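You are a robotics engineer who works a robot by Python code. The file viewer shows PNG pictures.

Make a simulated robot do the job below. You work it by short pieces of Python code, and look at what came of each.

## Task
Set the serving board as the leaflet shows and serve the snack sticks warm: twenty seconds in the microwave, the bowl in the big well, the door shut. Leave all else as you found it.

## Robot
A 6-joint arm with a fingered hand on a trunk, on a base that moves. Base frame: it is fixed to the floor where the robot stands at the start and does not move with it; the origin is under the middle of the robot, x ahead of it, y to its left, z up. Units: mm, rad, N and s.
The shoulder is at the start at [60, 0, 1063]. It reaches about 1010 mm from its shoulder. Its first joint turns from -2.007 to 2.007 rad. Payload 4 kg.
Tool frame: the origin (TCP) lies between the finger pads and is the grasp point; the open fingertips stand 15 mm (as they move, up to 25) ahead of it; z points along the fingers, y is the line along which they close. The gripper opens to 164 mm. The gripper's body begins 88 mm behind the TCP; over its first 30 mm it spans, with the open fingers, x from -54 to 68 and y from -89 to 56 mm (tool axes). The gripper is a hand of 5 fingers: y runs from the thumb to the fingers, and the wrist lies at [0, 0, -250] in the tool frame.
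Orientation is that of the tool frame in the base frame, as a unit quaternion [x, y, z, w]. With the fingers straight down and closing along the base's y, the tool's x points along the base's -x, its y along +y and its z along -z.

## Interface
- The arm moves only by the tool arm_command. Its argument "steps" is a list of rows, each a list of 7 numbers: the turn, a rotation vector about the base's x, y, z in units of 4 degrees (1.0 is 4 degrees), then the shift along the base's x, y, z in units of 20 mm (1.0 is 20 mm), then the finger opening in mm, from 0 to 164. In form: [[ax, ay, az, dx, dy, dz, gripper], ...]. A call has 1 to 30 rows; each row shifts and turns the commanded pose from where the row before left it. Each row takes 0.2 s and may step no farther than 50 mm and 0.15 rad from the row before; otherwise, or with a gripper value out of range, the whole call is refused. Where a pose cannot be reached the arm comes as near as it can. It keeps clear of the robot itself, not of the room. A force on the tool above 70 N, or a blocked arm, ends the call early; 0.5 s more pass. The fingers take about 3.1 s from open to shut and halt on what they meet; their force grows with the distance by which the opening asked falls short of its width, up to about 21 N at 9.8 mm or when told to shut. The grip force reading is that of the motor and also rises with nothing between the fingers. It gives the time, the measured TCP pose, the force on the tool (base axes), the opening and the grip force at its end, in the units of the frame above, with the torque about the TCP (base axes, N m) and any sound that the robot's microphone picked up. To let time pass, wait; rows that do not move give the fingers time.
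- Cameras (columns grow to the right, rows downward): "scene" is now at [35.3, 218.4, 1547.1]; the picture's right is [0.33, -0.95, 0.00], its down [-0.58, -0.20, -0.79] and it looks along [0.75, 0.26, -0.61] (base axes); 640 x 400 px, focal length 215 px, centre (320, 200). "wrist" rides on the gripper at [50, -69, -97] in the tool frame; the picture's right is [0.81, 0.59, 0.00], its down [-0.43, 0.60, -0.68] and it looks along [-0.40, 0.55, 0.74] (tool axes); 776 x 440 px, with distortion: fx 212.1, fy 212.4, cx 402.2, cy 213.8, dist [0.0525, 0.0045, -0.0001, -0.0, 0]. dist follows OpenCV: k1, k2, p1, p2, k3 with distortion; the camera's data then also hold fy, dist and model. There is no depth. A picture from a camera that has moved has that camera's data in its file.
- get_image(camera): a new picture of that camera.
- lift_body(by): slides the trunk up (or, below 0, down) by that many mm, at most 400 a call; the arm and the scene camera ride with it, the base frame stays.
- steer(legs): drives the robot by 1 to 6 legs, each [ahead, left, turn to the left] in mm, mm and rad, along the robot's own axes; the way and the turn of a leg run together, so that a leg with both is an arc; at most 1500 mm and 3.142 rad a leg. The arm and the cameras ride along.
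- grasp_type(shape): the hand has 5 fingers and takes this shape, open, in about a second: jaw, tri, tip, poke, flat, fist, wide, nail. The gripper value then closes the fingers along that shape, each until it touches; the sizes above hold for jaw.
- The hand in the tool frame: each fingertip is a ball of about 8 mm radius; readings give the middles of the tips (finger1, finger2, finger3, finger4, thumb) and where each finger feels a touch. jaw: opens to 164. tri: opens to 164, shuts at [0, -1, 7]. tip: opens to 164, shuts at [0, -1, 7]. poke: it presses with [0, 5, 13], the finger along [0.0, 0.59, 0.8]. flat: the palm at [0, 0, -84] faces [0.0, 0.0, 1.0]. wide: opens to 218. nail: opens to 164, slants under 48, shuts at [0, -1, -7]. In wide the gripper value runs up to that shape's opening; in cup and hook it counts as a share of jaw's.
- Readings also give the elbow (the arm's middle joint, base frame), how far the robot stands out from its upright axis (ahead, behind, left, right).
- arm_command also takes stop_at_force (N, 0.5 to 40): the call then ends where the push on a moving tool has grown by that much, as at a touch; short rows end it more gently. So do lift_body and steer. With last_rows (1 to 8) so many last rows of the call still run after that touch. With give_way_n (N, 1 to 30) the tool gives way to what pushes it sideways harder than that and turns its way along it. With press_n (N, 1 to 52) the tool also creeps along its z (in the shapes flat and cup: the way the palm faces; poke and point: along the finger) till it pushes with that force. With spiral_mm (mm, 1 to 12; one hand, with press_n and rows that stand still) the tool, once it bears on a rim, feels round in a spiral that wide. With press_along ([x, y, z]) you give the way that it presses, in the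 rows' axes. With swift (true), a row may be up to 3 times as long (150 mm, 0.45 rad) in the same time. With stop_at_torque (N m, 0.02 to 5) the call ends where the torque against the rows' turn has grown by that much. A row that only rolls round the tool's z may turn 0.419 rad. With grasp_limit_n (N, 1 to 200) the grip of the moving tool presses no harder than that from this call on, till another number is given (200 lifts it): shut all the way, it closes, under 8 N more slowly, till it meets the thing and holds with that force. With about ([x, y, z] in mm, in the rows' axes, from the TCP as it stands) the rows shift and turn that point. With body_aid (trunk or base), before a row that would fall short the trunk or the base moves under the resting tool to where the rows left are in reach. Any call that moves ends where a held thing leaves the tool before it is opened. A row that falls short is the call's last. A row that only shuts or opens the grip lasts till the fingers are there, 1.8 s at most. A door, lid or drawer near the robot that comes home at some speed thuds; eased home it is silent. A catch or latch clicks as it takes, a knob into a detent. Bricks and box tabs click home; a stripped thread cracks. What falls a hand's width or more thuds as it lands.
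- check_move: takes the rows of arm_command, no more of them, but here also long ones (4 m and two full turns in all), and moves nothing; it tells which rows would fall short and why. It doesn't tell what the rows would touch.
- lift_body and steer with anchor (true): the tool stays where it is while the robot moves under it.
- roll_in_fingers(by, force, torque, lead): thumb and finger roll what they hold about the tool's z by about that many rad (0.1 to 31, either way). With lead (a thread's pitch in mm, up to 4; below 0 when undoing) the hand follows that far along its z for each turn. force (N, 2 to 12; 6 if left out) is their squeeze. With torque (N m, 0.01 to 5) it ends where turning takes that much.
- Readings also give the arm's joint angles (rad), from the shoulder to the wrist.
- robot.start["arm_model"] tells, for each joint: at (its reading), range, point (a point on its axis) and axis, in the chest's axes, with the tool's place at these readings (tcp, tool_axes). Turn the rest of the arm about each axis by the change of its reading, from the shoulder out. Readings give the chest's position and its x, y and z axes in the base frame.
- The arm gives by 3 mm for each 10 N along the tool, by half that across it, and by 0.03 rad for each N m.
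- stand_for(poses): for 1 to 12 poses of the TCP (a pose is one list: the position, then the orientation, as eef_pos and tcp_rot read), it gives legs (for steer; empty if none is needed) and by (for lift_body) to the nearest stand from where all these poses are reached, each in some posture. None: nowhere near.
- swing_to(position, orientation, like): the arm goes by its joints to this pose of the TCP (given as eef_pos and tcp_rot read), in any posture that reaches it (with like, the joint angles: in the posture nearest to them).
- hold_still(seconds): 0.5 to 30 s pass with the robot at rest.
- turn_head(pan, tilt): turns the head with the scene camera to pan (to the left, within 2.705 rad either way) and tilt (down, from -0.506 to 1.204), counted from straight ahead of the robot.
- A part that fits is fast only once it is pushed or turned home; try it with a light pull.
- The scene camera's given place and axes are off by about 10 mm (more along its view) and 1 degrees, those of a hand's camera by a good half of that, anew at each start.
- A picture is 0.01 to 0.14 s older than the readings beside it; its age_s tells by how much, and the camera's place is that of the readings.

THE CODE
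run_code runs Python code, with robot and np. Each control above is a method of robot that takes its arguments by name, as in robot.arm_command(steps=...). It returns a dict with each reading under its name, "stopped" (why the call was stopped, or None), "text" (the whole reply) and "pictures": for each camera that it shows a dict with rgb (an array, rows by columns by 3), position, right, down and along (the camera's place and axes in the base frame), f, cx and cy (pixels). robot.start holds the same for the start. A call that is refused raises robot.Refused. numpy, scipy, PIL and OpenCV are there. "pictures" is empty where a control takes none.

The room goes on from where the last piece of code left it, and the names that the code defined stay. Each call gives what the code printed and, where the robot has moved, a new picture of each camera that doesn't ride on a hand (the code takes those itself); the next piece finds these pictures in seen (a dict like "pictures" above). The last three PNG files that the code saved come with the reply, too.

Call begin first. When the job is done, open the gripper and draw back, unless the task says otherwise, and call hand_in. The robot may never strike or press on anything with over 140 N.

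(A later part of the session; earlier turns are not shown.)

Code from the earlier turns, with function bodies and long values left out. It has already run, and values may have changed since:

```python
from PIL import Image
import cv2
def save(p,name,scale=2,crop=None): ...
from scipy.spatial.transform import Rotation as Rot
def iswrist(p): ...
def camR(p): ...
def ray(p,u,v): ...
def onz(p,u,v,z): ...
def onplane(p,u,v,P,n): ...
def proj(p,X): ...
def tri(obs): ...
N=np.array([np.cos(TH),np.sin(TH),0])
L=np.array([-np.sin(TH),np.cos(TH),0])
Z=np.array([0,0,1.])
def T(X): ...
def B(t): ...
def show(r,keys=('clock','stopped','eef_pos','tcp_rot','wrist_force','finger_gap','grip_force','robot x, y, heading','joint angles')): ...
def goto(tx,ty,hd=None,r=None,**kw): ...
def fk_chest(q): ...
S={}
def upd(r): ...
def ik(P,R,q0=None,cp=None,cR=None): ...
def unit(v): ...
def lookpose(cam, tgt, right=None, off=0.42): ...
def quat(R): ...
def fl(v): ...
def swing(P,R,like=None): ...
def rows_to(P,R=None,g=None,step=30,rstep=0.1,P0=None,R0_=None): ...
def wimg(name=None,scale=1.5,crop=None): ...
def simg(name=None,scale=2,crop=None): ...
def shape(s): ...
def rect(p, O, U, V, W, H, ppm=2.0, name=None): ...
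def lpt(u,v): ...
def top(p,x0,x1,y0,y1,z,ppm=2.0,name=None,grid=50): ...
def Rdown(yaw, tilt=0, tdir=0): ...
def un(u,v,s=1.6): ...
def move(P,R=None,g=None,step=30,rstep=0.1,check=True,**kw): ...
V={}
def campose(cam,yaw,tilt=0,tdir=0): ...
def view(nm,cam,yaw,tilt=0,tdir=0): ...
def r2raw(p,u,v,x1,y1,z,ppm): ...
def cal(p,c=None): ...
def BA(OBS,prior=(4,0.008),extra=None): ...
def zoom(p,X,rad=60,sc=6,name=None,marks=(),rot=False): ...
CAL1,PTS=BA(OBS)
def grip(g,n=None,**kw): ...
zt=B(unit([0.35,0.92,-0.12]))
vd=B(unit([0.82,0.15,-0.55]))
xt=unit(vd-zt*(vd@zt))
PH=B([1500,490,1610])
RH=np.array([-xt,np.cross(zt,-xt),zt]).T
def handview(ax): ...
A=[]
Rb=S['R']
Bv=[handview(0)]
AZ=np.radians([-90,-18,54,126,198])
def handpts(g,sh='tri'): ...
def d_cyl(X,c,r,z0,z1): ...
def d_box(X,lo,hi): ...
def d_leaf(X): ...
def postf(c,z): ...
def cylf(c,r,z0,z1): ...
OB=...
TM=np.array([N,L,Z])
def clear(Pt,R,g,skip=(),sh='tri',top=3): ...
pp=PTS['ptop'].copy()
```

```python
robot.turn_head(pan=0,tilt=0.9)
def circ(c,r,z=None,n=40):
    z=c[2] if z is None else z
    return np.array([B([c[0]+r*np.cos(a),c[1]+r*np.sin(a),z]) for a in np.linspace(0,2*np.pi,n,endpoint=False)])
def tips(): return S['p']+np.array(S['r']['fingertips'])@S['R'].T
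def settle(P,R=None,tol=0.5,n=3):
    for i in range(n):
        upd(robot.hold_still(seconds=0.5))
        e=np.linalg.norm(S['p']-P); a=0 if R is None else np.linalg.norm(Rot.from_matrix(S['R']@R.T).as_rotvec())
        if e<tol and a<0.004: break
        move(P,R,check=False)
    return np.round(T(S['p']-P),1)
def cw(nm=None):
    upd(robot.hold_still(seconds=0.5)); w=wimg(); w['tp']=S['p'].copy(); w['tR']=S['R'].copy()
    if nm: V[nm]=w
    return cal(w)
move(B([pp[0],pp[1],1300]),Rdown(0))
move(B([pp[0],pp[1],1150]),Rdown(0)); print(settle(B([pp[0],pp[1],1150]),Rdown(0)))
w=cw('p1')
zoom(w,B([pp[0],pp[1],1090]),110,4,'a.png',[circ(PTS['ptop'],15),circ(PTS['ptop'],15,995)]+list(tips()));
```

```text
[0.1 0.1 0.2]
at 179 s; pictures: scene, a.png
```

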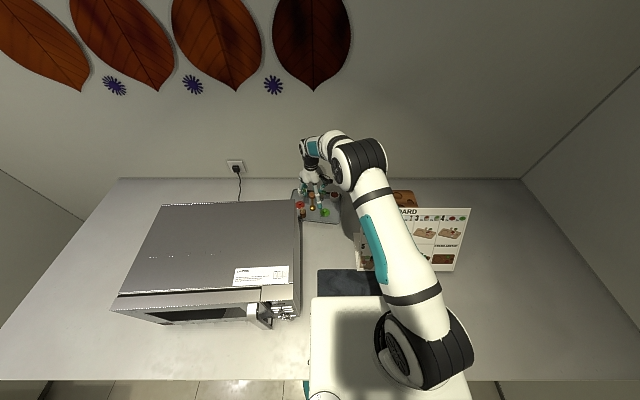

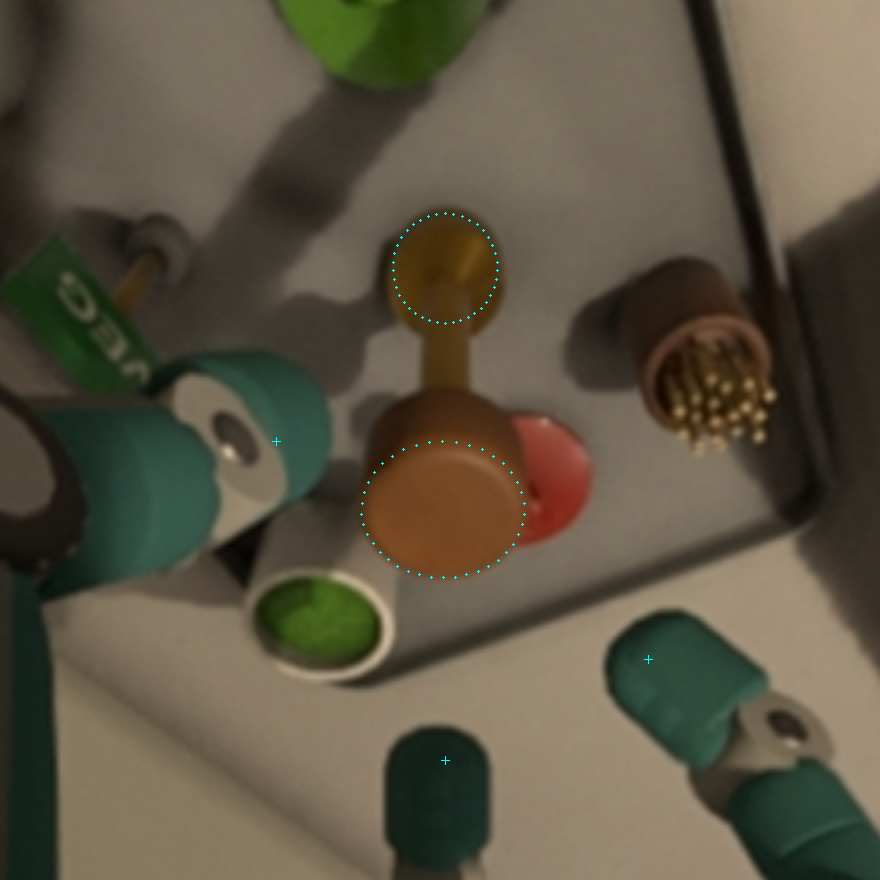

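```python
def st(r=None):
    r=S['r'] if r is None else r
    print('T',T(r['eef_pos']).round(1),'F',T(r['wrist_force']).round(1),'tq',r['ft_torque'],'gap',r['finger_gap'],'gf',r['grip_force'],'stop',r['stopped'],{k:r[k] for k in r if 'touch' in k or 'sound' in k or 'feel' in k})
move(B([pp[0],pp[1],1109]),Rdown(0),step=10,stop_at_force=4); print(settle(B([pp[0],pp[1],1109]),Rdown(0)))
grip(40); st()
wA=cw()
r=grip(0,grasp_limit_n=5); st(); print(r['text'])
r=grip(0,grasp_limit_n=14); st(); print(r['fingertips'])
wB=cw()
move(S['p']+Z*25,step=8); st()
wC=cw()
Image.fromarray(np.hstack([zoom(w,w['tp']+w['tR']@[0,0,50],70,4,marks=[np.array([w['tp']+w['tR']@[15*np.cos(a),15*np.sin(a),114] for a in np.linspace(0,6.28,30)])])[0] for w in (wA,wB,wC)])).save('a.png')
```

```text
[-0.8  0.6 -0.8]
T [1727.9  395.  1108.2] F [-0.3 -0.3  0.5] tq [0.01, -0.01, -0.01] gap 39.4 gf 0.1 stop None {}
T [1727.7  394.9 1107.9] F [ 0.2 -0.5 -0.3] tq [-0.02, 0.04, 0.0] gap 27.6 gf 5.2 stop None {'touch': [None, [8.4, 12.9, 7.0], [-9.3, 12.3, 5.8], None, [0.1, -16.1, 5.8]]}
clock: 187.5
eef_pos: [1529.4, 895.5, 1107.9]
tcp_rot: [-0.151, 0.988, 0.0, 0.0]
wrist_force: [0.3, -0.4, -0.3]
mean force: [-0.05, 0.12, 0.47]
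ft_torque: [-0.02, 0.04, 0.0]
finger_gap: 27.6
grip_force: 5.2
shape: tip
fingertips: [[105.6, -34.2, -4.7], [12.4, 17.7, 7.0], [-13.1, 18.2, 5.7], [-106.4, -35.1, -5.6], [0.7, -21.7, 6.0]]
touch: [-, [8.4, 12.9, 7.0], [-9.3, 12.3, 5.8], -, [0.1, -16.1, 5.8]]
joint angles: [-0.34, 1.1, 0.0, 1.152, -0.002, 0.89, -1.229]
elbow: [1255.2, 691.4, 1585.0]
joints allow a turn about the tool's z of: [4.189, -1.745]
trunk travel left (down, up): [-987.0, 3.0]
robot x, y, heading: [935.1, 469.0, 0.304]
stands out: [815.0, 341.0, 311.0, 315.0]
chest position: [936.2, 475.5, 1458.8]
chest axes: [[0.9542, 0.299, -0.0023], [-0.299, 0.9542, -0.0018], [0.0016, 0.0024, 1.0]]
head pan, tilt: [0.0, 0.901]
T [1727.9  395.  1107.9] F [-0.4 -0.5 -0.1] tq [0.0, 0.0, 0.02] gap 27.6 gf 9.4 stop None {'touch': [None, [9.4, 13.3, 6.4], [-8.9, 12.3, 6.2], None, [-0.3, -16.3, 6.8]]}
[[92.0, -29.6, 4.1], [13.5, 17.0, 7.2], [-12.9, 16.8, 5.5], [-92.3, -29.9, 4.5], [0.2, -21.3, 5.6]]
T [1728.3  396.7 1135.1] F [ 0.2  0.4 -2.2] tq [-0.01, -0.01, 0.0] gap 26.9 gf 14.3 stop None {'touch': [None, [8.9, 13.0, 7.4], [-8.8, 12.2, 6.3], None, [-0.5, -15.6, 6.7]]}
at 191 s; pictures: scene, a.png
```

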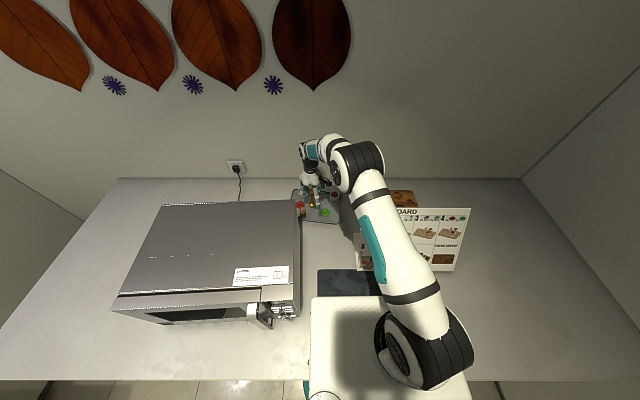

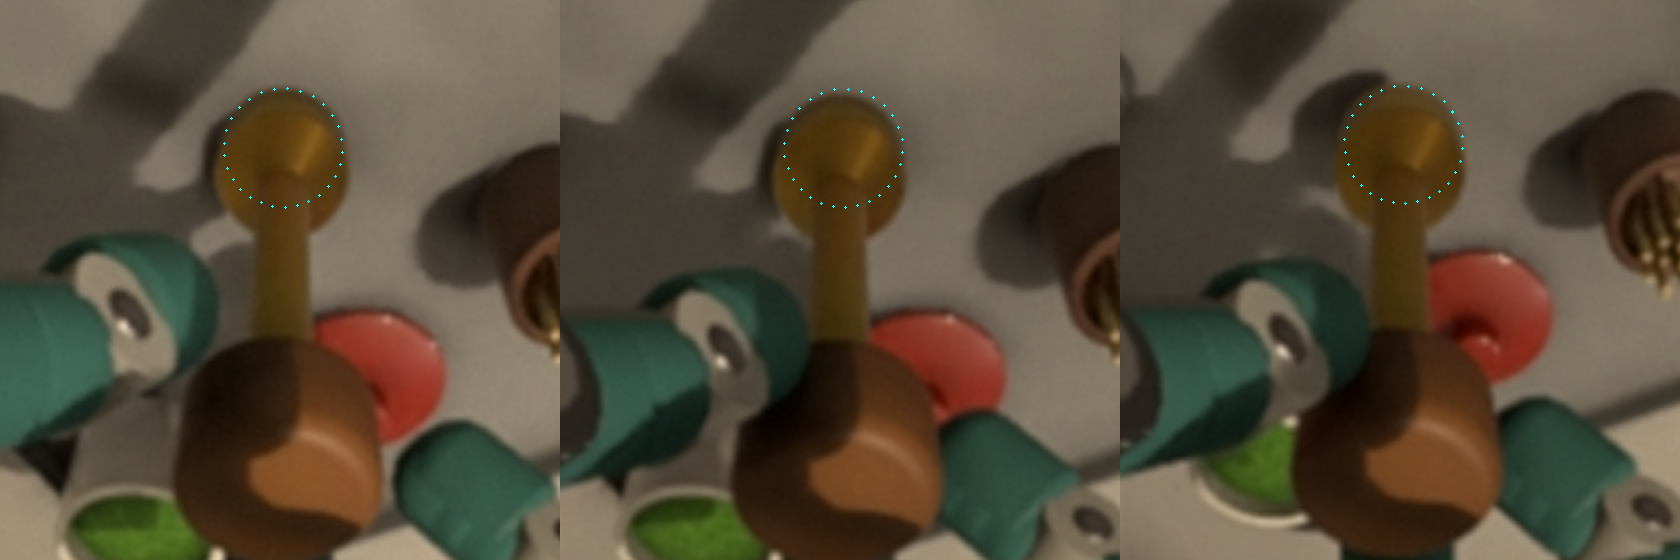

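```python
print(S['r']['fingertips'])
move(B([pp[0],pp[1],1270]),Rdown(0),step=20)
move(B([1753,10,1270]),Rdown(0),step=25)
move(B([1753,10,1175]),Rdown(0),step=20); st(); print(S['r']['fingertips'])
w=cw('pin1')
ims=[top(cal(V[k]),1733,1783,-42,8,1016,9,grid=10) for k in ('b1','b2','b3','b4','pin1')]
Image.fromarray(np.vstack([np.hstack(ims[:3]),np.hstack(ims[3:]+[ims[0]*0])])).save('a.png')
zoom(w,B([1753,-10,1030]),60,7,'b.png');
```

```text
[[88.0, -28.5, 5.1], [11.6, 16.1, 6.6], [-13.4, 17.2, 6.0], [-89.3, -29.2, 4.7], [0.1, -21.0, 5.7]]
T [1752.5    9.1 1175.6] F [ 0.2  0.4 -1.3] tq [0.0, 0.01, -0.03] gap 26.2 gf 14.3 stop None {'touch': [None, [9.8, 12.8, 6.4], [-8.7, 11.9, 5.0], None, [0.1, -15.7, 6.9]]}
[[88.0, -28.5, 5.1], [13.3, 17.0, 6.7], [-12.6, 17.6, 6.5], [-89.3, -29.2, 4.7], [0.1, -21.0, 5.7]]
at 199 s; pictures: scene, a.png, b.png
```

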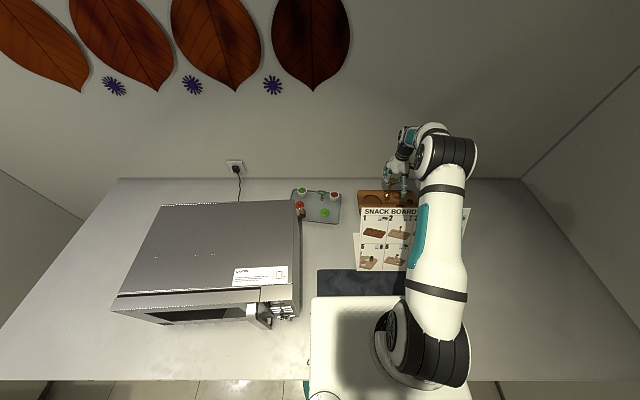

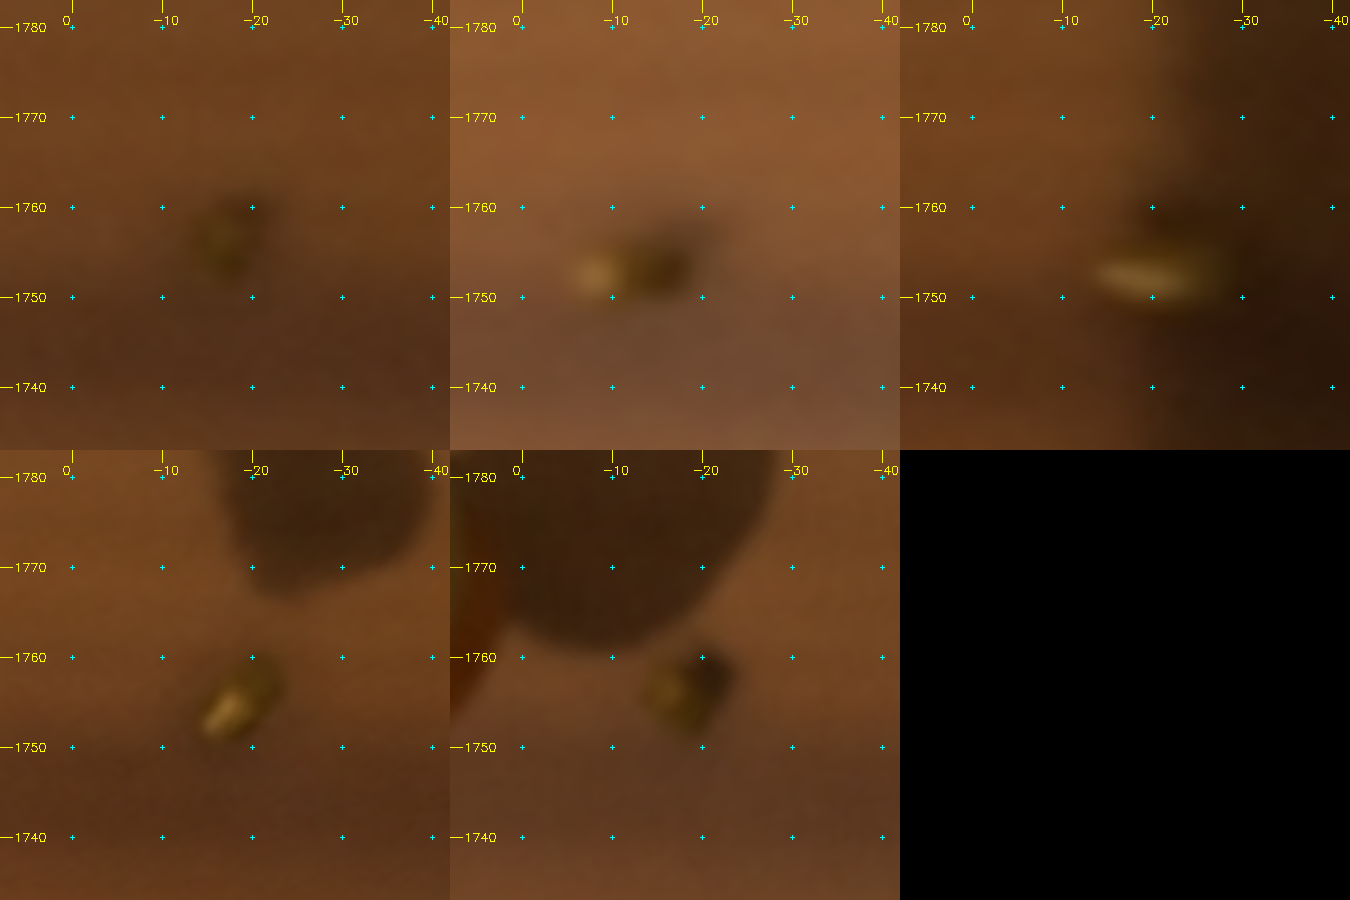

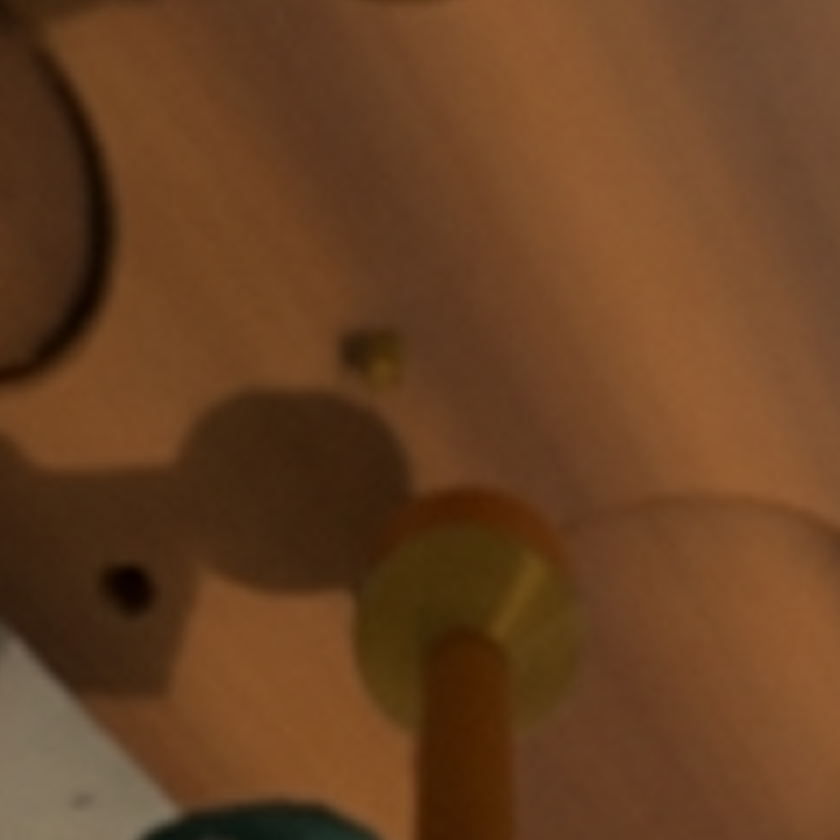

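```python
def z2raw(zz,u,v): u0,v0,sc=zz; return (u0+u/sc,v0+v/sc)
def intool(w,u,v,zt):
    o,d=ray(w,u,v); o=w['tR'].T@(o-w['tp']); d=w['tR'].T@d; return o+d*(zt-o[2])/d[2]
_,zz=zoom(w,B([1753,-10,1030]),60,7)
for zt in (98,101,104): print(intool(w,*z2raw(zz,468,634),zt))
_,za=zoom(wA,wA['tp']+wA['tR']@[0,0,50],70,4)
for zt in (98,101,104): print('before',intool(wA,*z2raw(za,281,172),zt))
print(wA['tR'].T@(B([*PTS['ptop'][:2],1007])-wA['tp']))
PIN=np.array([1753.3,-17.2,1016])
```

```text
[-1.255 -4.845 98.   ]
[ -2.055  -3.779 101.   ]
[ -2.856  -2.712 104.   ]
before [ 0.551 -1.41  98.   ]
before [ -0.234  -0.351 101.   ]
before [ -1.019   0.709 104.   ]
[ -0.616  -0.416 101.2  ]
at 199 s; pictures: none, as the robot has not moved
```

```python
def align(R,a_tool,target=-Z):
    a=R@unit(a_tool); ax=np.cross(a,target); s=np.linalg.norm(ax)
    return Rot.from_rotvec(ax/max(s,1e-9)*np.arctan2(s,a@target)).as_matrix()@R
knob=np.array([0,0.5,6.]); disc=np.array([-2.4,-3.8,101.]); axs=unit(disc-knob); foot=disc+axs*12
R=align(Rdown(0),axs); P=B(PIN+[0,0,22])-R@foot
move(P,R,step=10); print(settle(P,R)); st()
w=cw('pin2')
def tcirc(w,c,r,n=40): return np.array([w['tp']+w['tR']@(np.array(c)+[r*np.cos(a),r*np.sin(a),0]) for a in np.linspace(0,2*np.pi,n,endpoint=False)])
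_,zz=zoom(w,w['tp']+w['tR']@[0,0,60],70,7,'a.png',[tcirc(w,disc,15.3),tcirc(w,foot,15.3),tcirc(w,[0,0.5,-8.5],15),circ(PTS['hole'],4)]);
```

```text
[-2.   0.3  0.5]
T [1751.4  -17.7 1151.6] F [-0.9  0.1 -0.8] tq [-0.04, 0.02, 0.02] gap 26.8 gf 14.3 stop None {'touch': [None, [9.3, 11.5, 6.7], [-8.9, 12.2, 6.2], None, [-0.2, -16.1, 6.9]]}
at 203 s; pictures: scene, a.png
```

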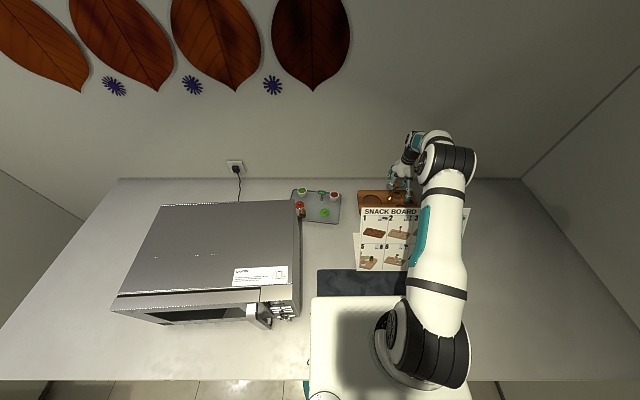

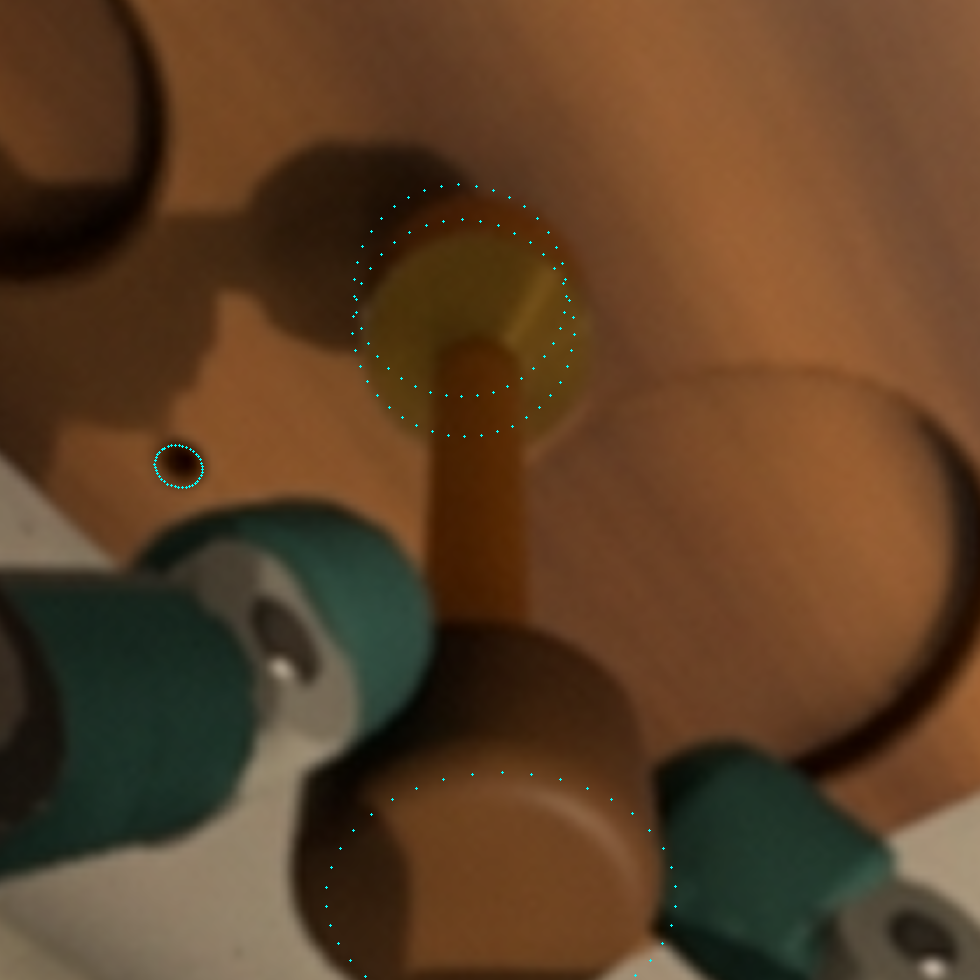

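```python
ims=[]
for i in range(3):
    w=cw(); st(); print(S['r']['fingertips'][1:3],S['r']['fingertips'][4],T(S['R'][:,2]))
    ims.append(zoom(w,w['tp']+w['tR']@[0,0,60],65,4,None,[tcirc(w,disc,15.3),tcirc(w,[0,0.5,-8.5],15)])[0])
    if i==1: move(P,R); st()
Image.fromarray(np.hstack(ims)).save('a.png'); print(T(P),T(R[:,2]))
```

```text
T [1751.7  -17.  1150.5] F [-0.1  0.3 -1.8] tq [0.0, -0.01, -0.01] gap 26.8 gf 13.7 stop None {'touch': [None, [9.1, 12.1, 7.2], [-9.1, 11.6, 6.0], None, [0.5, -14.8, 7.2]]}
[[12.2, 16.9, 7.6], [-11.5, 16.2, 6.2]] [0.1, -21.0, 5.7] [-0.025  0.046 -0.999]
T [1751.7  -17.  1150.5] F [ 0.8 -0.  -0.5] tq [-0.01, -0.02, 0.03] gap 26.8 gf 13.8 stop None {'touch': [None, [9.7, 12.5, 7.1], [-8.9, 12.0, 6.2], None, [-0.6, -16.1, 7.6]]}
[[12.2, 16.9, 7.6], [-11.5, 16.2, 6.2]] [0.1, -21.0, 5.7] [-0.025  0.046 -0.999]
T [1754.4  -19.2 1151.6] F [-0.2  0.5 -0.7] tq [-0.03, 0.01, 0.03] gap 26.8 gf 14.3 stop None {'touch': [None, [9.6, 12.6, 6.4], [-9.5, 12.1, 5.6], None, [-0.8, -16.6, 7.5]]}
T [1754.4  -19.2 1151.8] F [-0.  -0.1 -1.8] tq [0.02, -0.01, 0.01] gap 26.8 gf 14.2 stop None {'touch': [None, [9.0, 12.0, 7.6], [-8.4, 12.3, 5.8], None, [-0.4, -15.6, 7.2]]}
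[[12.2, 16.9, 7.6], [-11.5, 16.2, 6.2]] [0.1, -21.0, 5.7] [-0.025  0.046 -0.999]
[1753.451  -17.971 1151.097] [-0.025  0.045 -0.999]
at 205 s; pictures: scene, a.png
```

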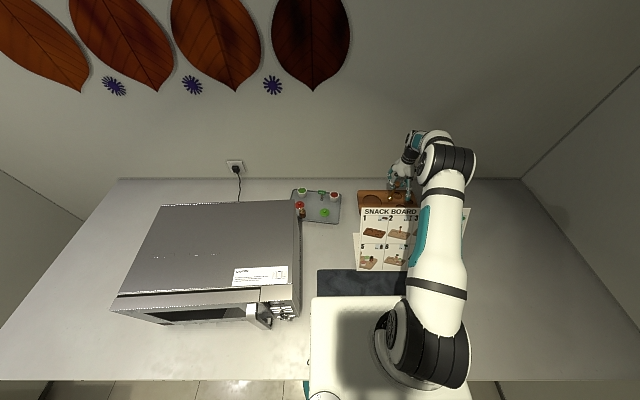

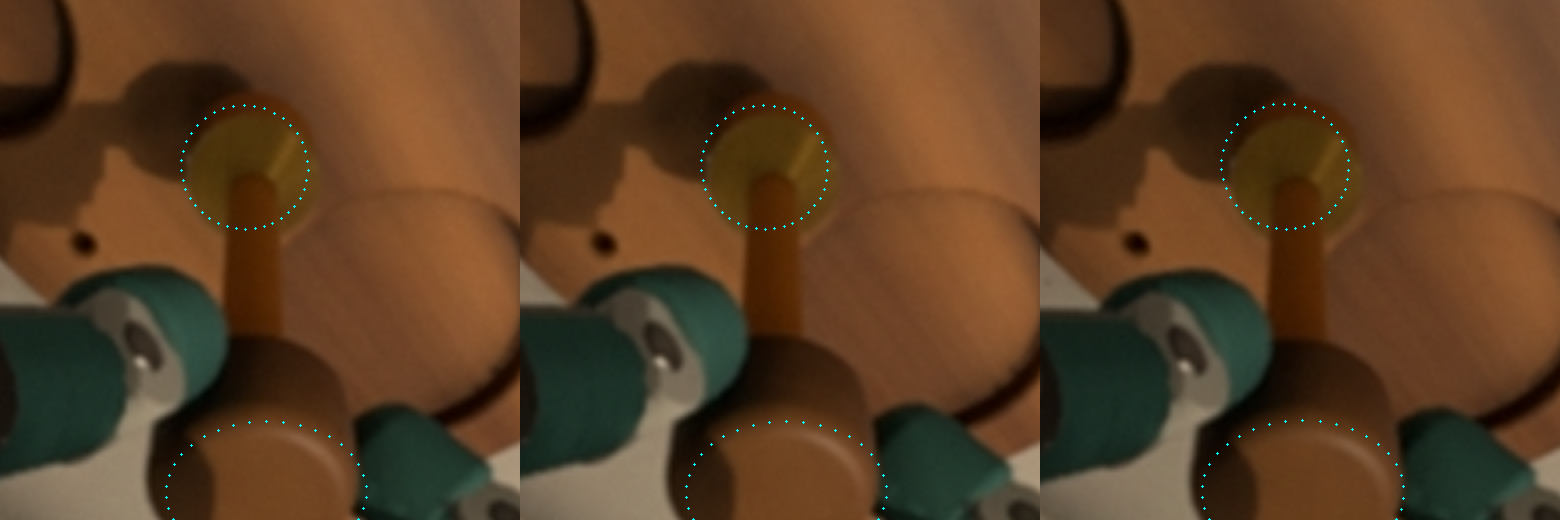

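```python
R=align(Rdown(0),[-0.7,-1.3,100]); P=B(PIN+[0,0,20])-R@np.array([-1.2,-1.5,113])
move(P,R); st()
w=cw('pin3')
zd=T(w['tp']+w['tR']@[0,0,101])[2]; print(zd)
a=top(w,1723,1783,-47,13,zd,9,grid=10); b=top(w,1783,1843,-47,13,1016,9,grid=10); c=top(w,1723,1783,-47,13,T(w['tp'])[2]+8.5,9,grid=10)
Image.fromarray(np.hstack([a,b,c])).save('a.png')
```

```text
T [1754.2  -17.1 1148.9] F [ 1.2 -0.6 -1.4] tq [-0.03, -0.01, 0.03] gap 26.8 gf 13.7 stop None {'touch': [None, [9.3, 12.2, 6.7], [-8.5, 11.7, 5.5], None, [-0.2, -16.2, 7.4]]}
1048.0068687280852
at 207 s; pictures: scene, a.png
```

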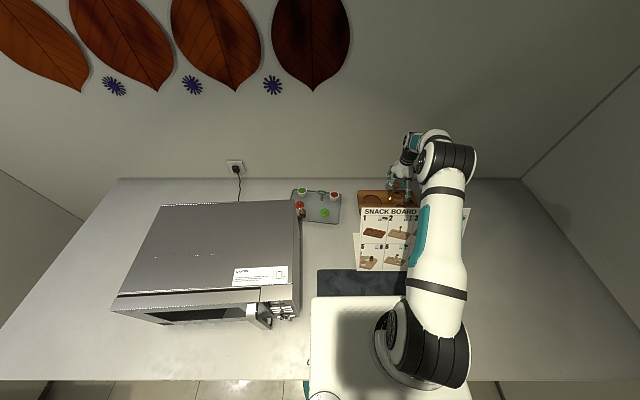

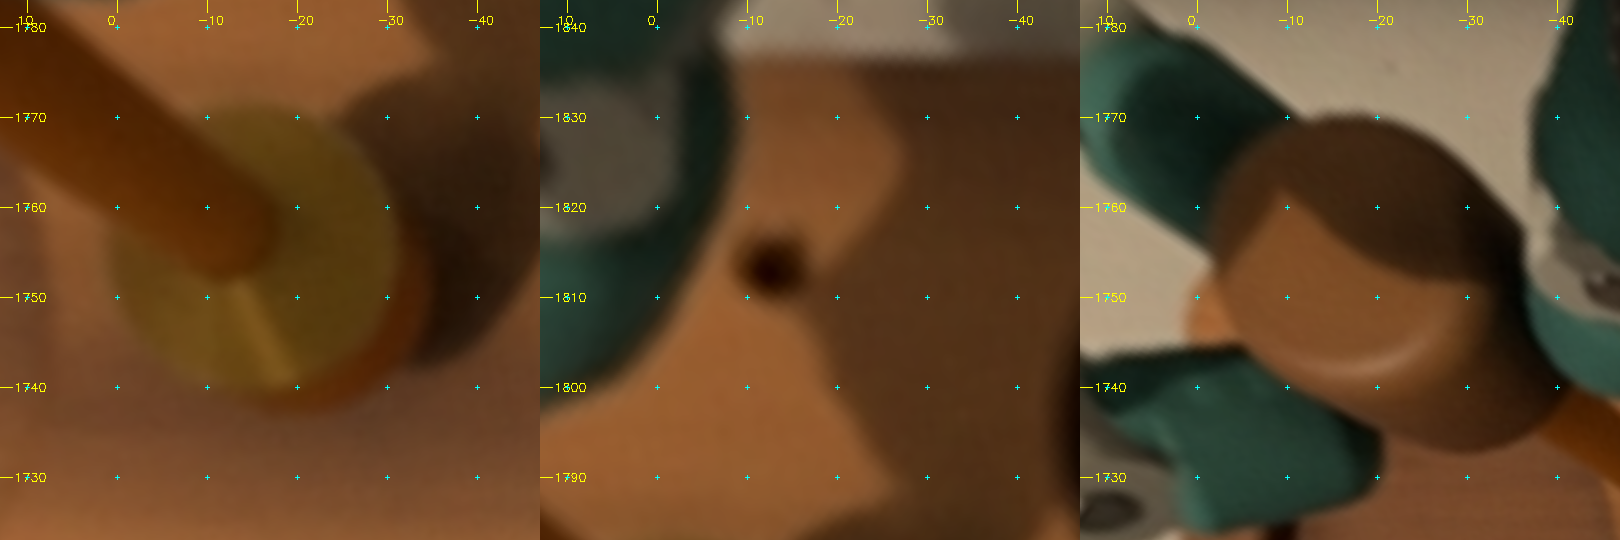

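```python
def rel(dt,rv=(0,0,0),step=10,g=None,**kw):
    d=B(dt); rv=B(rv); n=max(1,int(np.ceil(np.linalg.norm(d)/step)),int(np.ceil(np.linalg.norm(rv)/0.1)))
    if g is not None: S['g']=g
    rows=[fl(list(rv/n/np.radians(4))+list(d/n/20)+[S['g']])]*n
    for i in range(0,n,30):
        r=upd(robot.arm_command(steps=rows[i:i+30],**kw))
        if r['stopped']: break
    return r
rel([-1.3,-1.5,0]); st()
r=rel([0,0,-24],step=1.5,stop_at_force=3); st()
w=cw(); zoom(w,w['tp']+w['tR']@[0,0,60],70,6,'a.png');
```

```text
T [1751.6  -19.8 1151.5] F [ 0.3 -0.6 -1.3] tq [0.02, 0.02, 0.0] gap 26.8 gf 14.2 stop None {'touch': [None, [9.1, 11.6, 6.9], [-9.7, 12.2, 5.7], None, [-0.4, -16.9, 7.2]]}
T [1751.3  -18.4 1132. ] F [1.7 1.5 0.6] tq [0.08, -0.01, -0.01] gap 26.2 gf 14.6 stop stopped in row 14: the force on the tool changed by as much as was asked; the commanded pose now lies on the row's line, as far along as the tool got {'touch': [None, [9.1, 13.3, 7.1], [-10.3, 13.4, 6.5], None, [0.3, -15.0, 6.3]]}
at 211 s; pictures: scene, a.png
```

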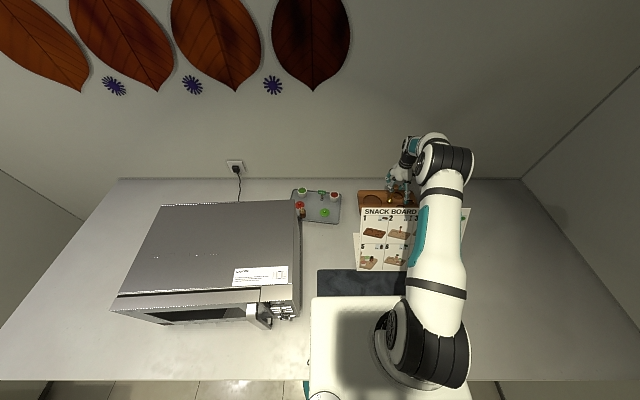

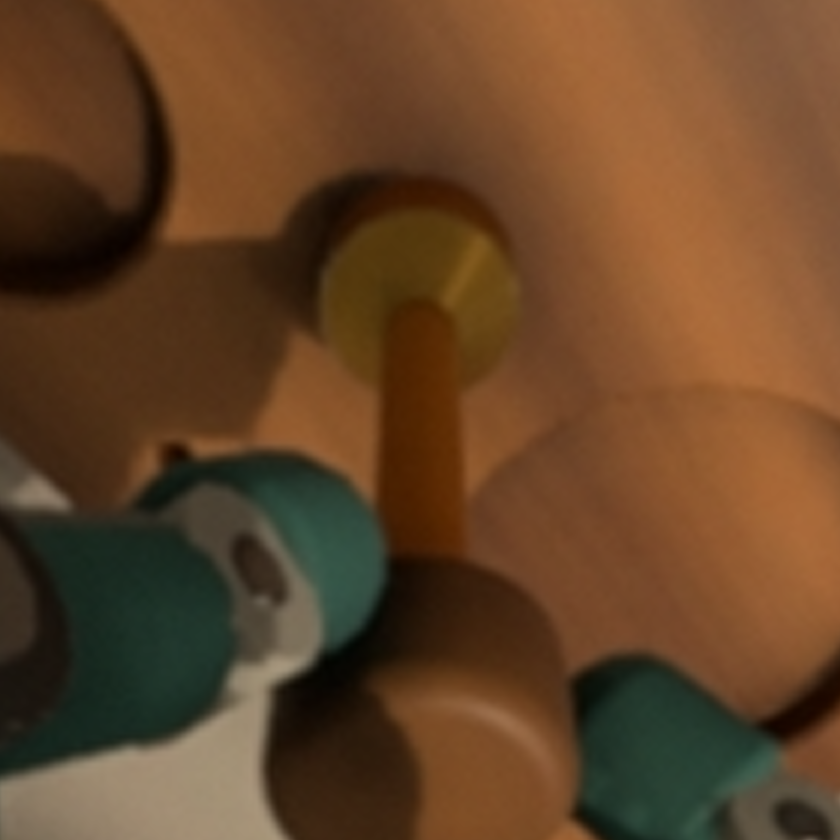

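```python
def still(n): return [[0,0,0,0,0,0,float(S['g'])]]*n
r=upd(robot.arm_command(steps=still(8),press_n=6,grasp_limit_n=20)); st(); print(r['text'][:300])
w=cw('pin4'); st()
zd=T(w['tp']+w['tR']@[0,0,101])[2]; print(zd)
a=top(w,1723,1783,-47,13,zd,9,grid=10);c=top(w,1723,1783,-47,13,T(w['tp'])[2]+8.5,9,grid=10)
Image.fromarray(np.hstack([a,c,zoom(w,w['tp']+w['tR']@[0,0,70],54,5)[0]])).save('a.png')
```

```text
T [1751.4  -18.5 1131.7] F [0.7 2.7 4.8] tq [-0.03, -0.01, 0.01] gap 25.8 gf 20.0 stop None {'touch': [None, [8.2, 12.6, 7.1], [-9.2, 12.8, 5.9], None, [0.9, -14.7, 6.2]]}
clock: 212.7
eef_pos: [1676.1, 508.3, 1131.7]
tcp_rot: [-0.155, 0.988, 0.004, -0.003]
wrist_force: [-0.1, 2.8, 4.8]
mean force: [0.63, 2.6, 3.92]
ft_torque: [-0.03, -0.01, 0.01]
finger_gap: 25.8
grip_force: 20.0
shape: tip
fingertips: [[88.4, -29.0, 4.9], [12.4, 17.0, 6.9], [-11.5, 17.8, 6.1], [-89.
T [1751.5  -18.5 1131.6] F [0.8 1.8 4.2] tq [0.0, 0.03, -0.01] gap 25.8 gf 19.5 stop None {'touch': [None, [9.3, 13.0, 7.4], [-9.4, 12.7, 5.9], None, [0.0, -15.1, 5.8]]}
1030.60504902049
at 213 s; pictures: scene, a.png
```

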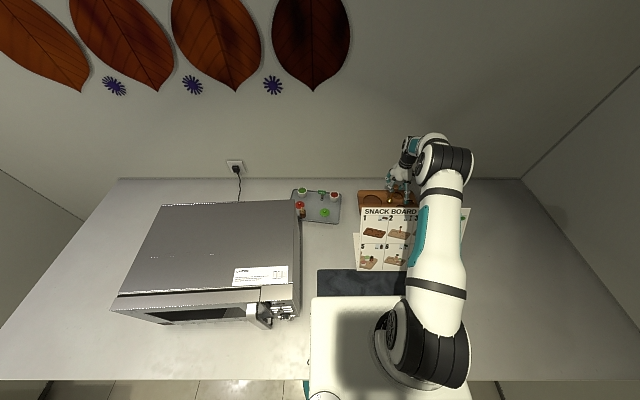

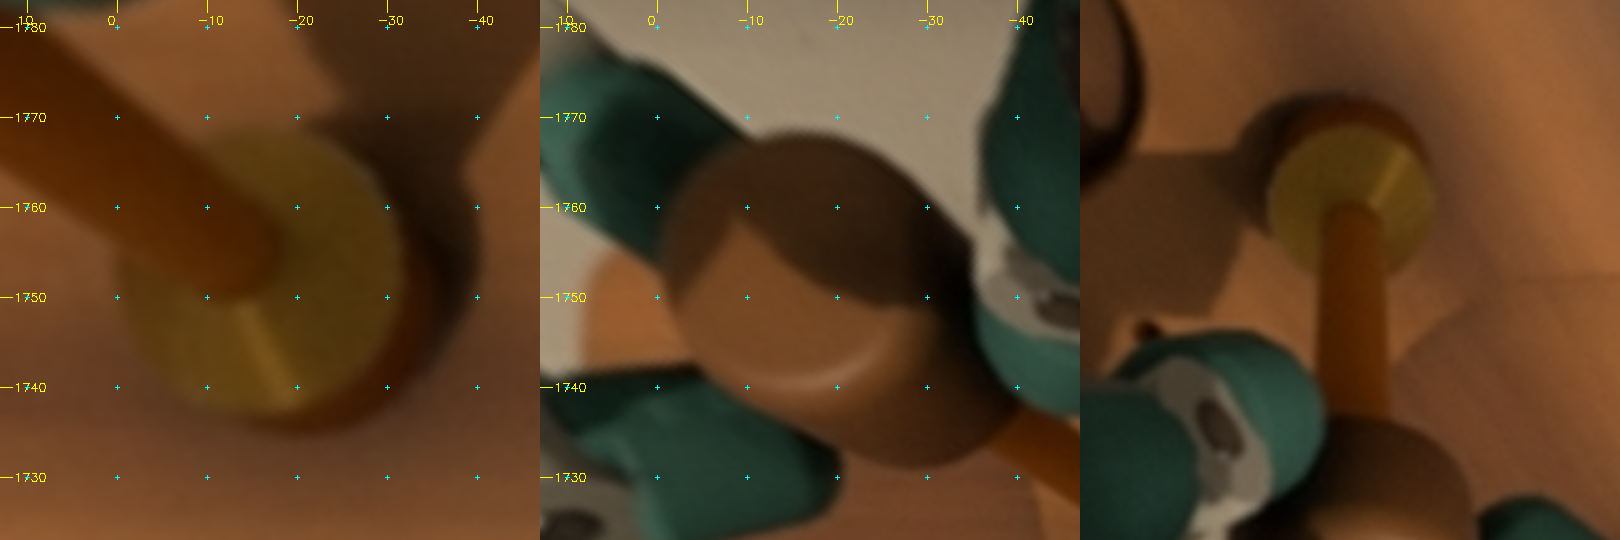

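```python
rel([0.8,1.5,0]); r=upd(robot.hold_still(seconds=0.6)); st()
r=upd(robot.arm_command(steps=still(10),press_n=14)); st(); print([l for l in r['text'].split('\n') if 'mean' in l or 'sound' in l or 'hear' in l], r.keys())
w=cw('pin5')
Image.fromarray(np.hstack([zoom(ww,B([1753,-17,1030]),40,8)[0] for ww in (cal(V['pin4']),w)])).save('a.png')
```

```text
T [1751.7  -18.4 1131.5] F [-0.5  0.4  4.7] tq [-0.02, 0.03, -0.03] gap 25.8 gf 20.5 stop None {'touch': [None, [9.0, 12.6, 6.7], [-8.6, 12.7, 5.8], None, [0.0, -15.1, 6.1]]}
T [1751.9  -16.  1129.8] F [-2.1  1.1 11.4] tq [-0.1, -0.01, 0.02] gap 27.2 gf 20.1 stop None {'touch': [None, [9.2, 13.2, 7.2], [-9.3, 12.3, 6.7], None, [1.0, -15.4, 5.7]]}
['mean force: [-3.32, -0.09, 11.65]'] dict_keys(['stopped', 'text', 'clock', 'eef_pos', 'tcp_rot', 'wrist_force', 'mean force', 'ft_torque', 'finger_gap', 'grip_force', 'shape', 'fingertips', 'touch', 'joint angles', 'elbow', "joints allow a turn about the tool's z of", 'trunk travel left (down, up)', 'robot x, y, heading', 'stands out', 'chest position', 'chest axes', 'head pan, tilt', 'pictures'])
at 217 s; pictures: scene, a.png
```

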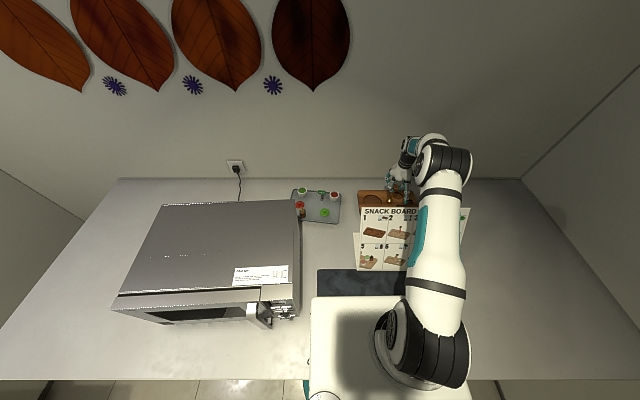

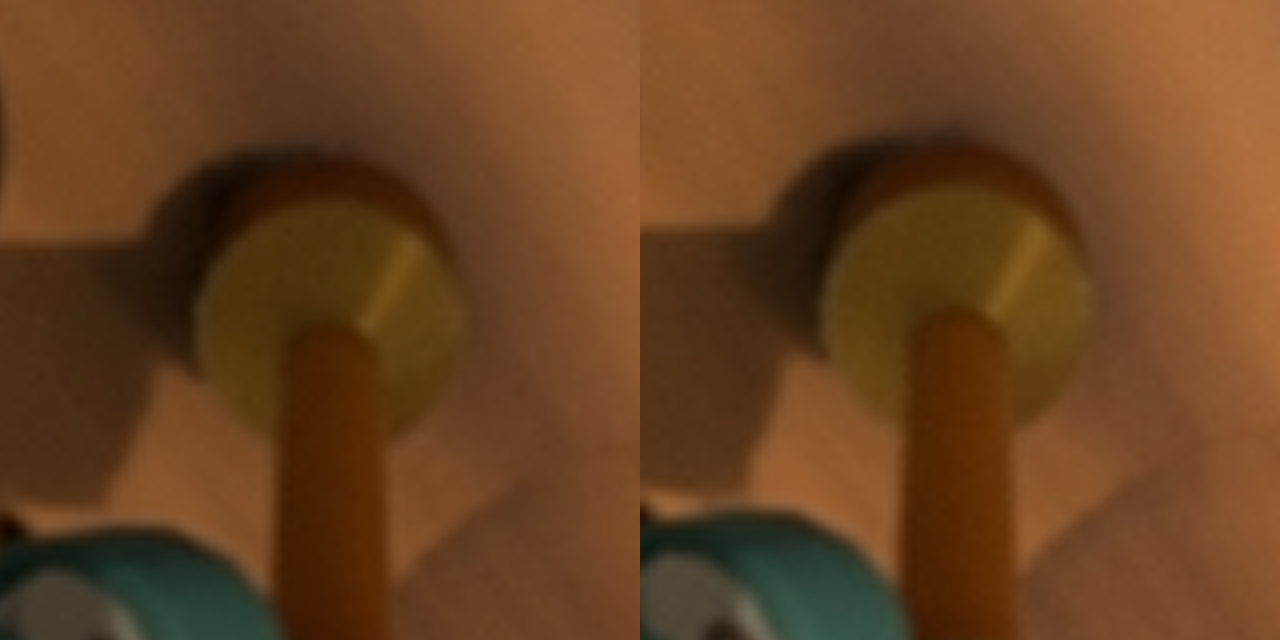

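```python
def mf(r=None):
    r=S['r'] if r is None else r
    return T(r.get('mean force',r['wrist_force'])).round(1)
r=upd(robot.arm_command(steps=still(6),press_n=4)); st(); print(mf())
for i in range(3):
    rows=[[0,0,-0.13/np.radians(4),0,0,0,0.]]*9
    r=upd(robot.arm_command(steps=rows,press_n=4,stop_at_torque=0.15)); st(); print(r["joints allow a turn about the tool's z of"], [k for k in r if 'sound' in k or 'hear' in k])
    if r['stopped']: break
w=cw('pin6'); zoom(w,B([1753,-17,1030]),50,8,'a.png');
```

```text
T [1753.4  -17.2 1130.5] F [-1.7 -0.4  2.7] tq [-0.06, 0.01, 0.03] gap 26.9 gf 20.3 stop None {'touch': [None, [8.7, 12.5, 7.1], [-9.2, 12.9, 6.9], None, [-0.2, -14.8, 5.3]]}
[-2.4  0.2  4.9]
T [1753.1  -16.7 1130.2] F [-1.1 -0.5  2.8] tq [-0.06, 0.05, 0.04] gap 26.9 gf 20.2 stop None {'touch': [None, [8.7, 12.9, 6.9], [-10.2, 12.8, 5.9], None, [0.0, -14.9, 6.2]]}
[3.665, -2.269] []
T [1753.9  -16.9 1131.4] F [-0.8 -0.4  3.1] tq [0.03, 0.03, 0.06] gap 27.3 gf 20.4 stop None {'touch': [None, [8.8, 12.8, 7.0], [-9.8, 13.1, 6.0], None, [-0.3, -15.8, 6.4]]}
[2.443, -3.491] []
T [1753.8  -16.9 1131.2] F [ 0.3 -0.4  2.6] tq [0.04, 0.0, 0.04] gap 27.2 gf 19.1 stop None {'touch': [None, [9.1, 12.3, 7.3], [-8.5, 13.0, 5.7], None, [-0.4, -14.9, 6.5]]}
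[1.222, -4.538] []
at 225 s; pictures: scene, a.png
```

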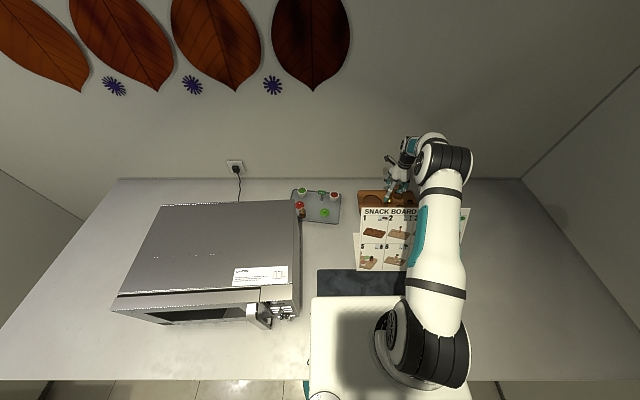

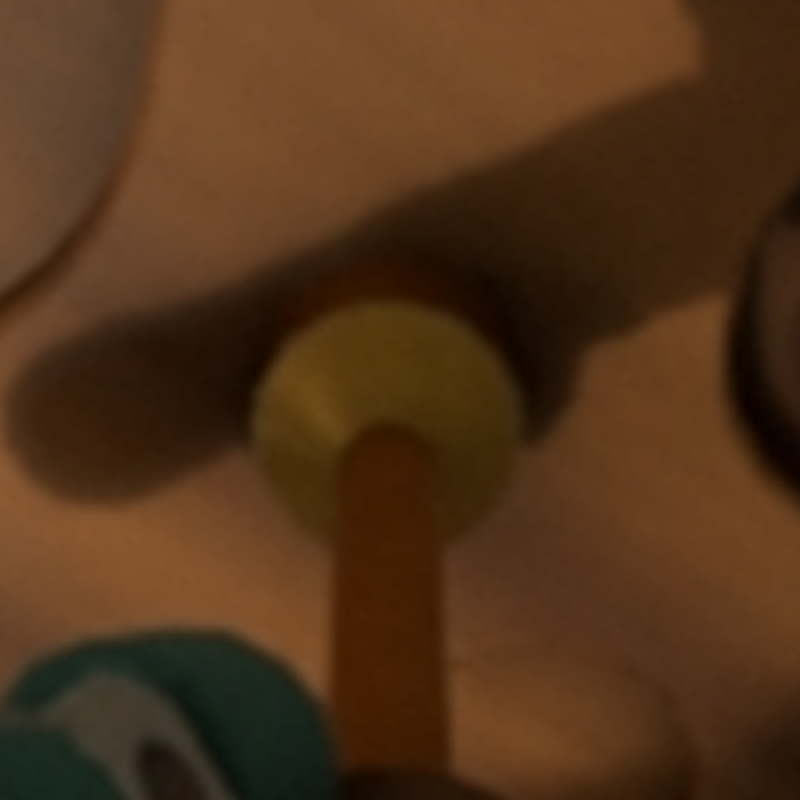

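```python
for i in range(5):
    r=rel([0,0,1.2],step=1.2); r=upd(robot.hold_still(seconds=0.6)); print(T(S['p']).round(1),mf())
    if mf()[2]<-4.5: break
```

```text
[1753.9  -17.1 1131.5] [ 0.  -0.8 -1.2]
[1753.8  -17.4 1131.7] [ 1.3  1.4 -4.6]
at 227 s; pictures: scene
```

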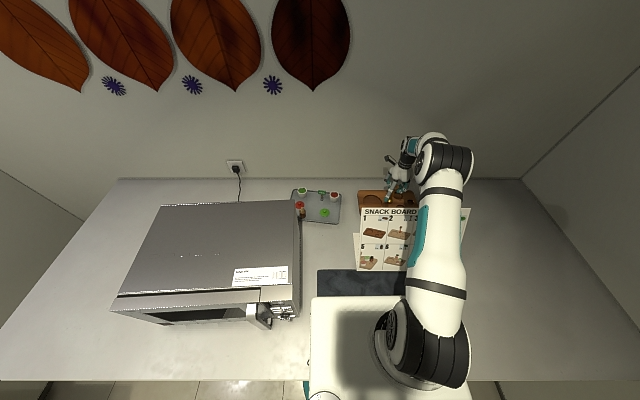

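```python
rel([0,0,-1.5])
def stroke(maxang=5.4,tq=0.12,press=4):
    done=0
    while True:
        room=S['r']["joints allow a turn about the tool's z of"][0]-0.25
        a=min(room,maxang-done,1.35)
        if a<0.15: return done,None
        n=int(np.ceil(a/0.11)); q0=S['q'][6]
        r=upd(robot.arm_command(steps=[[0,0,-a/n/np.radians(4),0,0,0,0.]]*n,press_n=press,stop_at_torque=tq))
        done+=S['q'][6]-q0; print(round(done,2),T(S['p']).round(1),mf(),r['ft_torque'],r['stopped'],[ (k,r[k]) for k in r if 'sound' in k or 'hear' in k])
        if r['stopped']: return done,r['stopped']
def rewind(to=-2.6):
    grip(50); 
    a=S['q'][6]-to; n=int(np.ceil(a/0.14))
    rows=[[0,0,a/n/np.radians(4),0,0,0,50.]]*n
    for i in range(0,n,30): upd(robot.arm_command(steps=rows[i:i+30]))
    st()
d,s=stroke()
if not s:
    rewind(); w=cw('pin7'); zoom(w,B([1753,-17,1060]),80,6,'a.png');
```

```text
0.98 [1752.5  -17.6 1130.3] [ 2.4 -0.   2.7] [0.04, -0.12, 0.04] None []
T [1752.1  -17.1 1128.6] F [-0.6  0.7  0.2] tq [-0.02, -0.03, 0.01] gap 49.5 gf 0.0 stop None {}
at 242 s; pictures: scene, a.png
```

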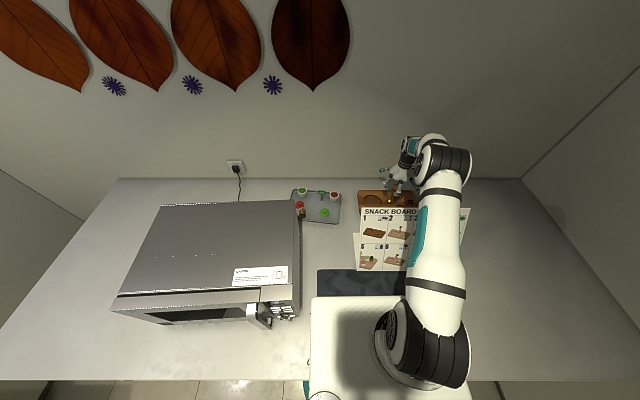

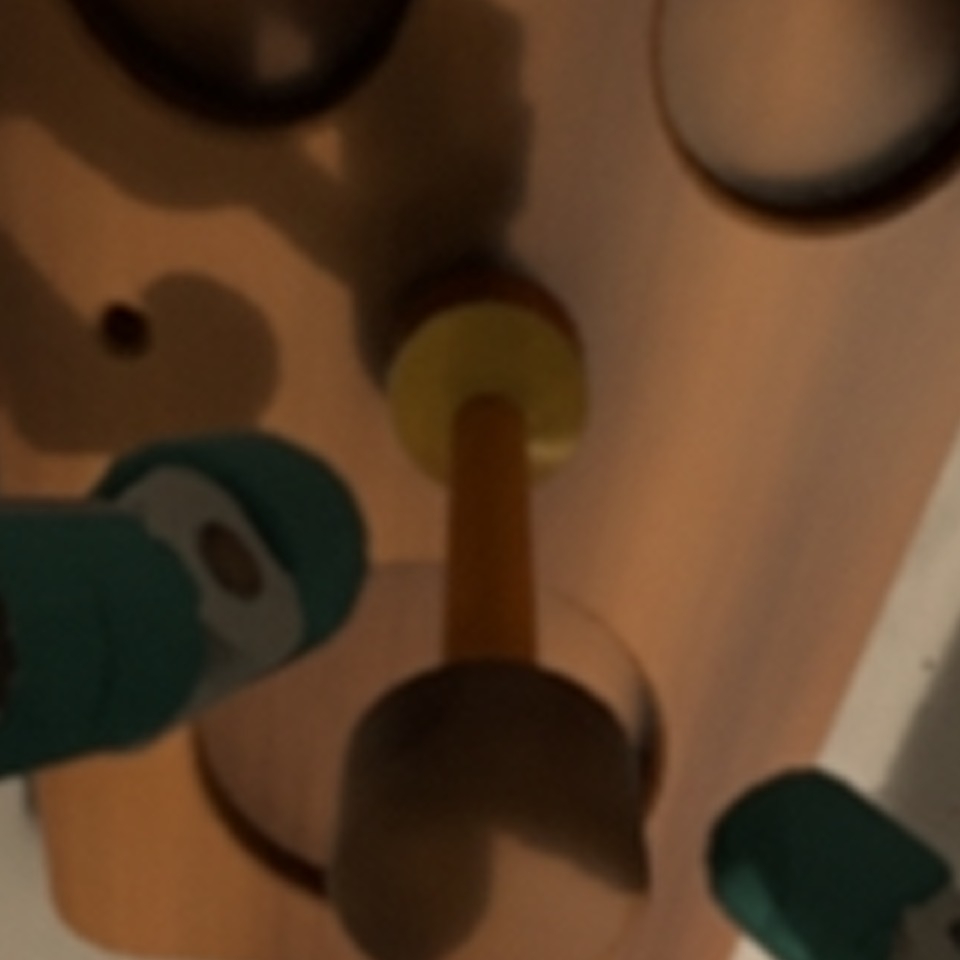

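```python
def vert(R): return align(R,[0,0,1])
move(B([1753.4,-17.2,1129.5]),vert(S['R']),check=False)
grip(36); grip(0,grasp_limit_n=20); r=upd(robot.hold_still(seconds=0.8)); st(); print(mf())
d,s=stroke()
```

```text
T [1754.   -17.4 1130.1] F [-0.4  0.5 -0.5] tq [0.0, 0.04, 0.01] gap 26.8 gf 14.8 stop None {'touch': [None, [10.1, 14.0, 7.5], [-9.2, 12.9, 6.4], None, [1.8, -14.8, 5.6]]}
[-0.3  0.5 -0. ]
Traceback (most recent call last):
  File "code43", line 5, in <module>
    d,s=stroke()
        ~~~~~~^^
  File "code42", line 6, in stroke
    room=S['r']["joints allow a turn about the tool's z of"][0]-0.25
         ~~~~~~^^^^^^^^^^^^^^^^^^^^^^^^^^^^^^^^^^^^^^^^^^^^^
KeyError: "joints allow a turn about the tool's z of"
at 246 s; pictures: scene
```

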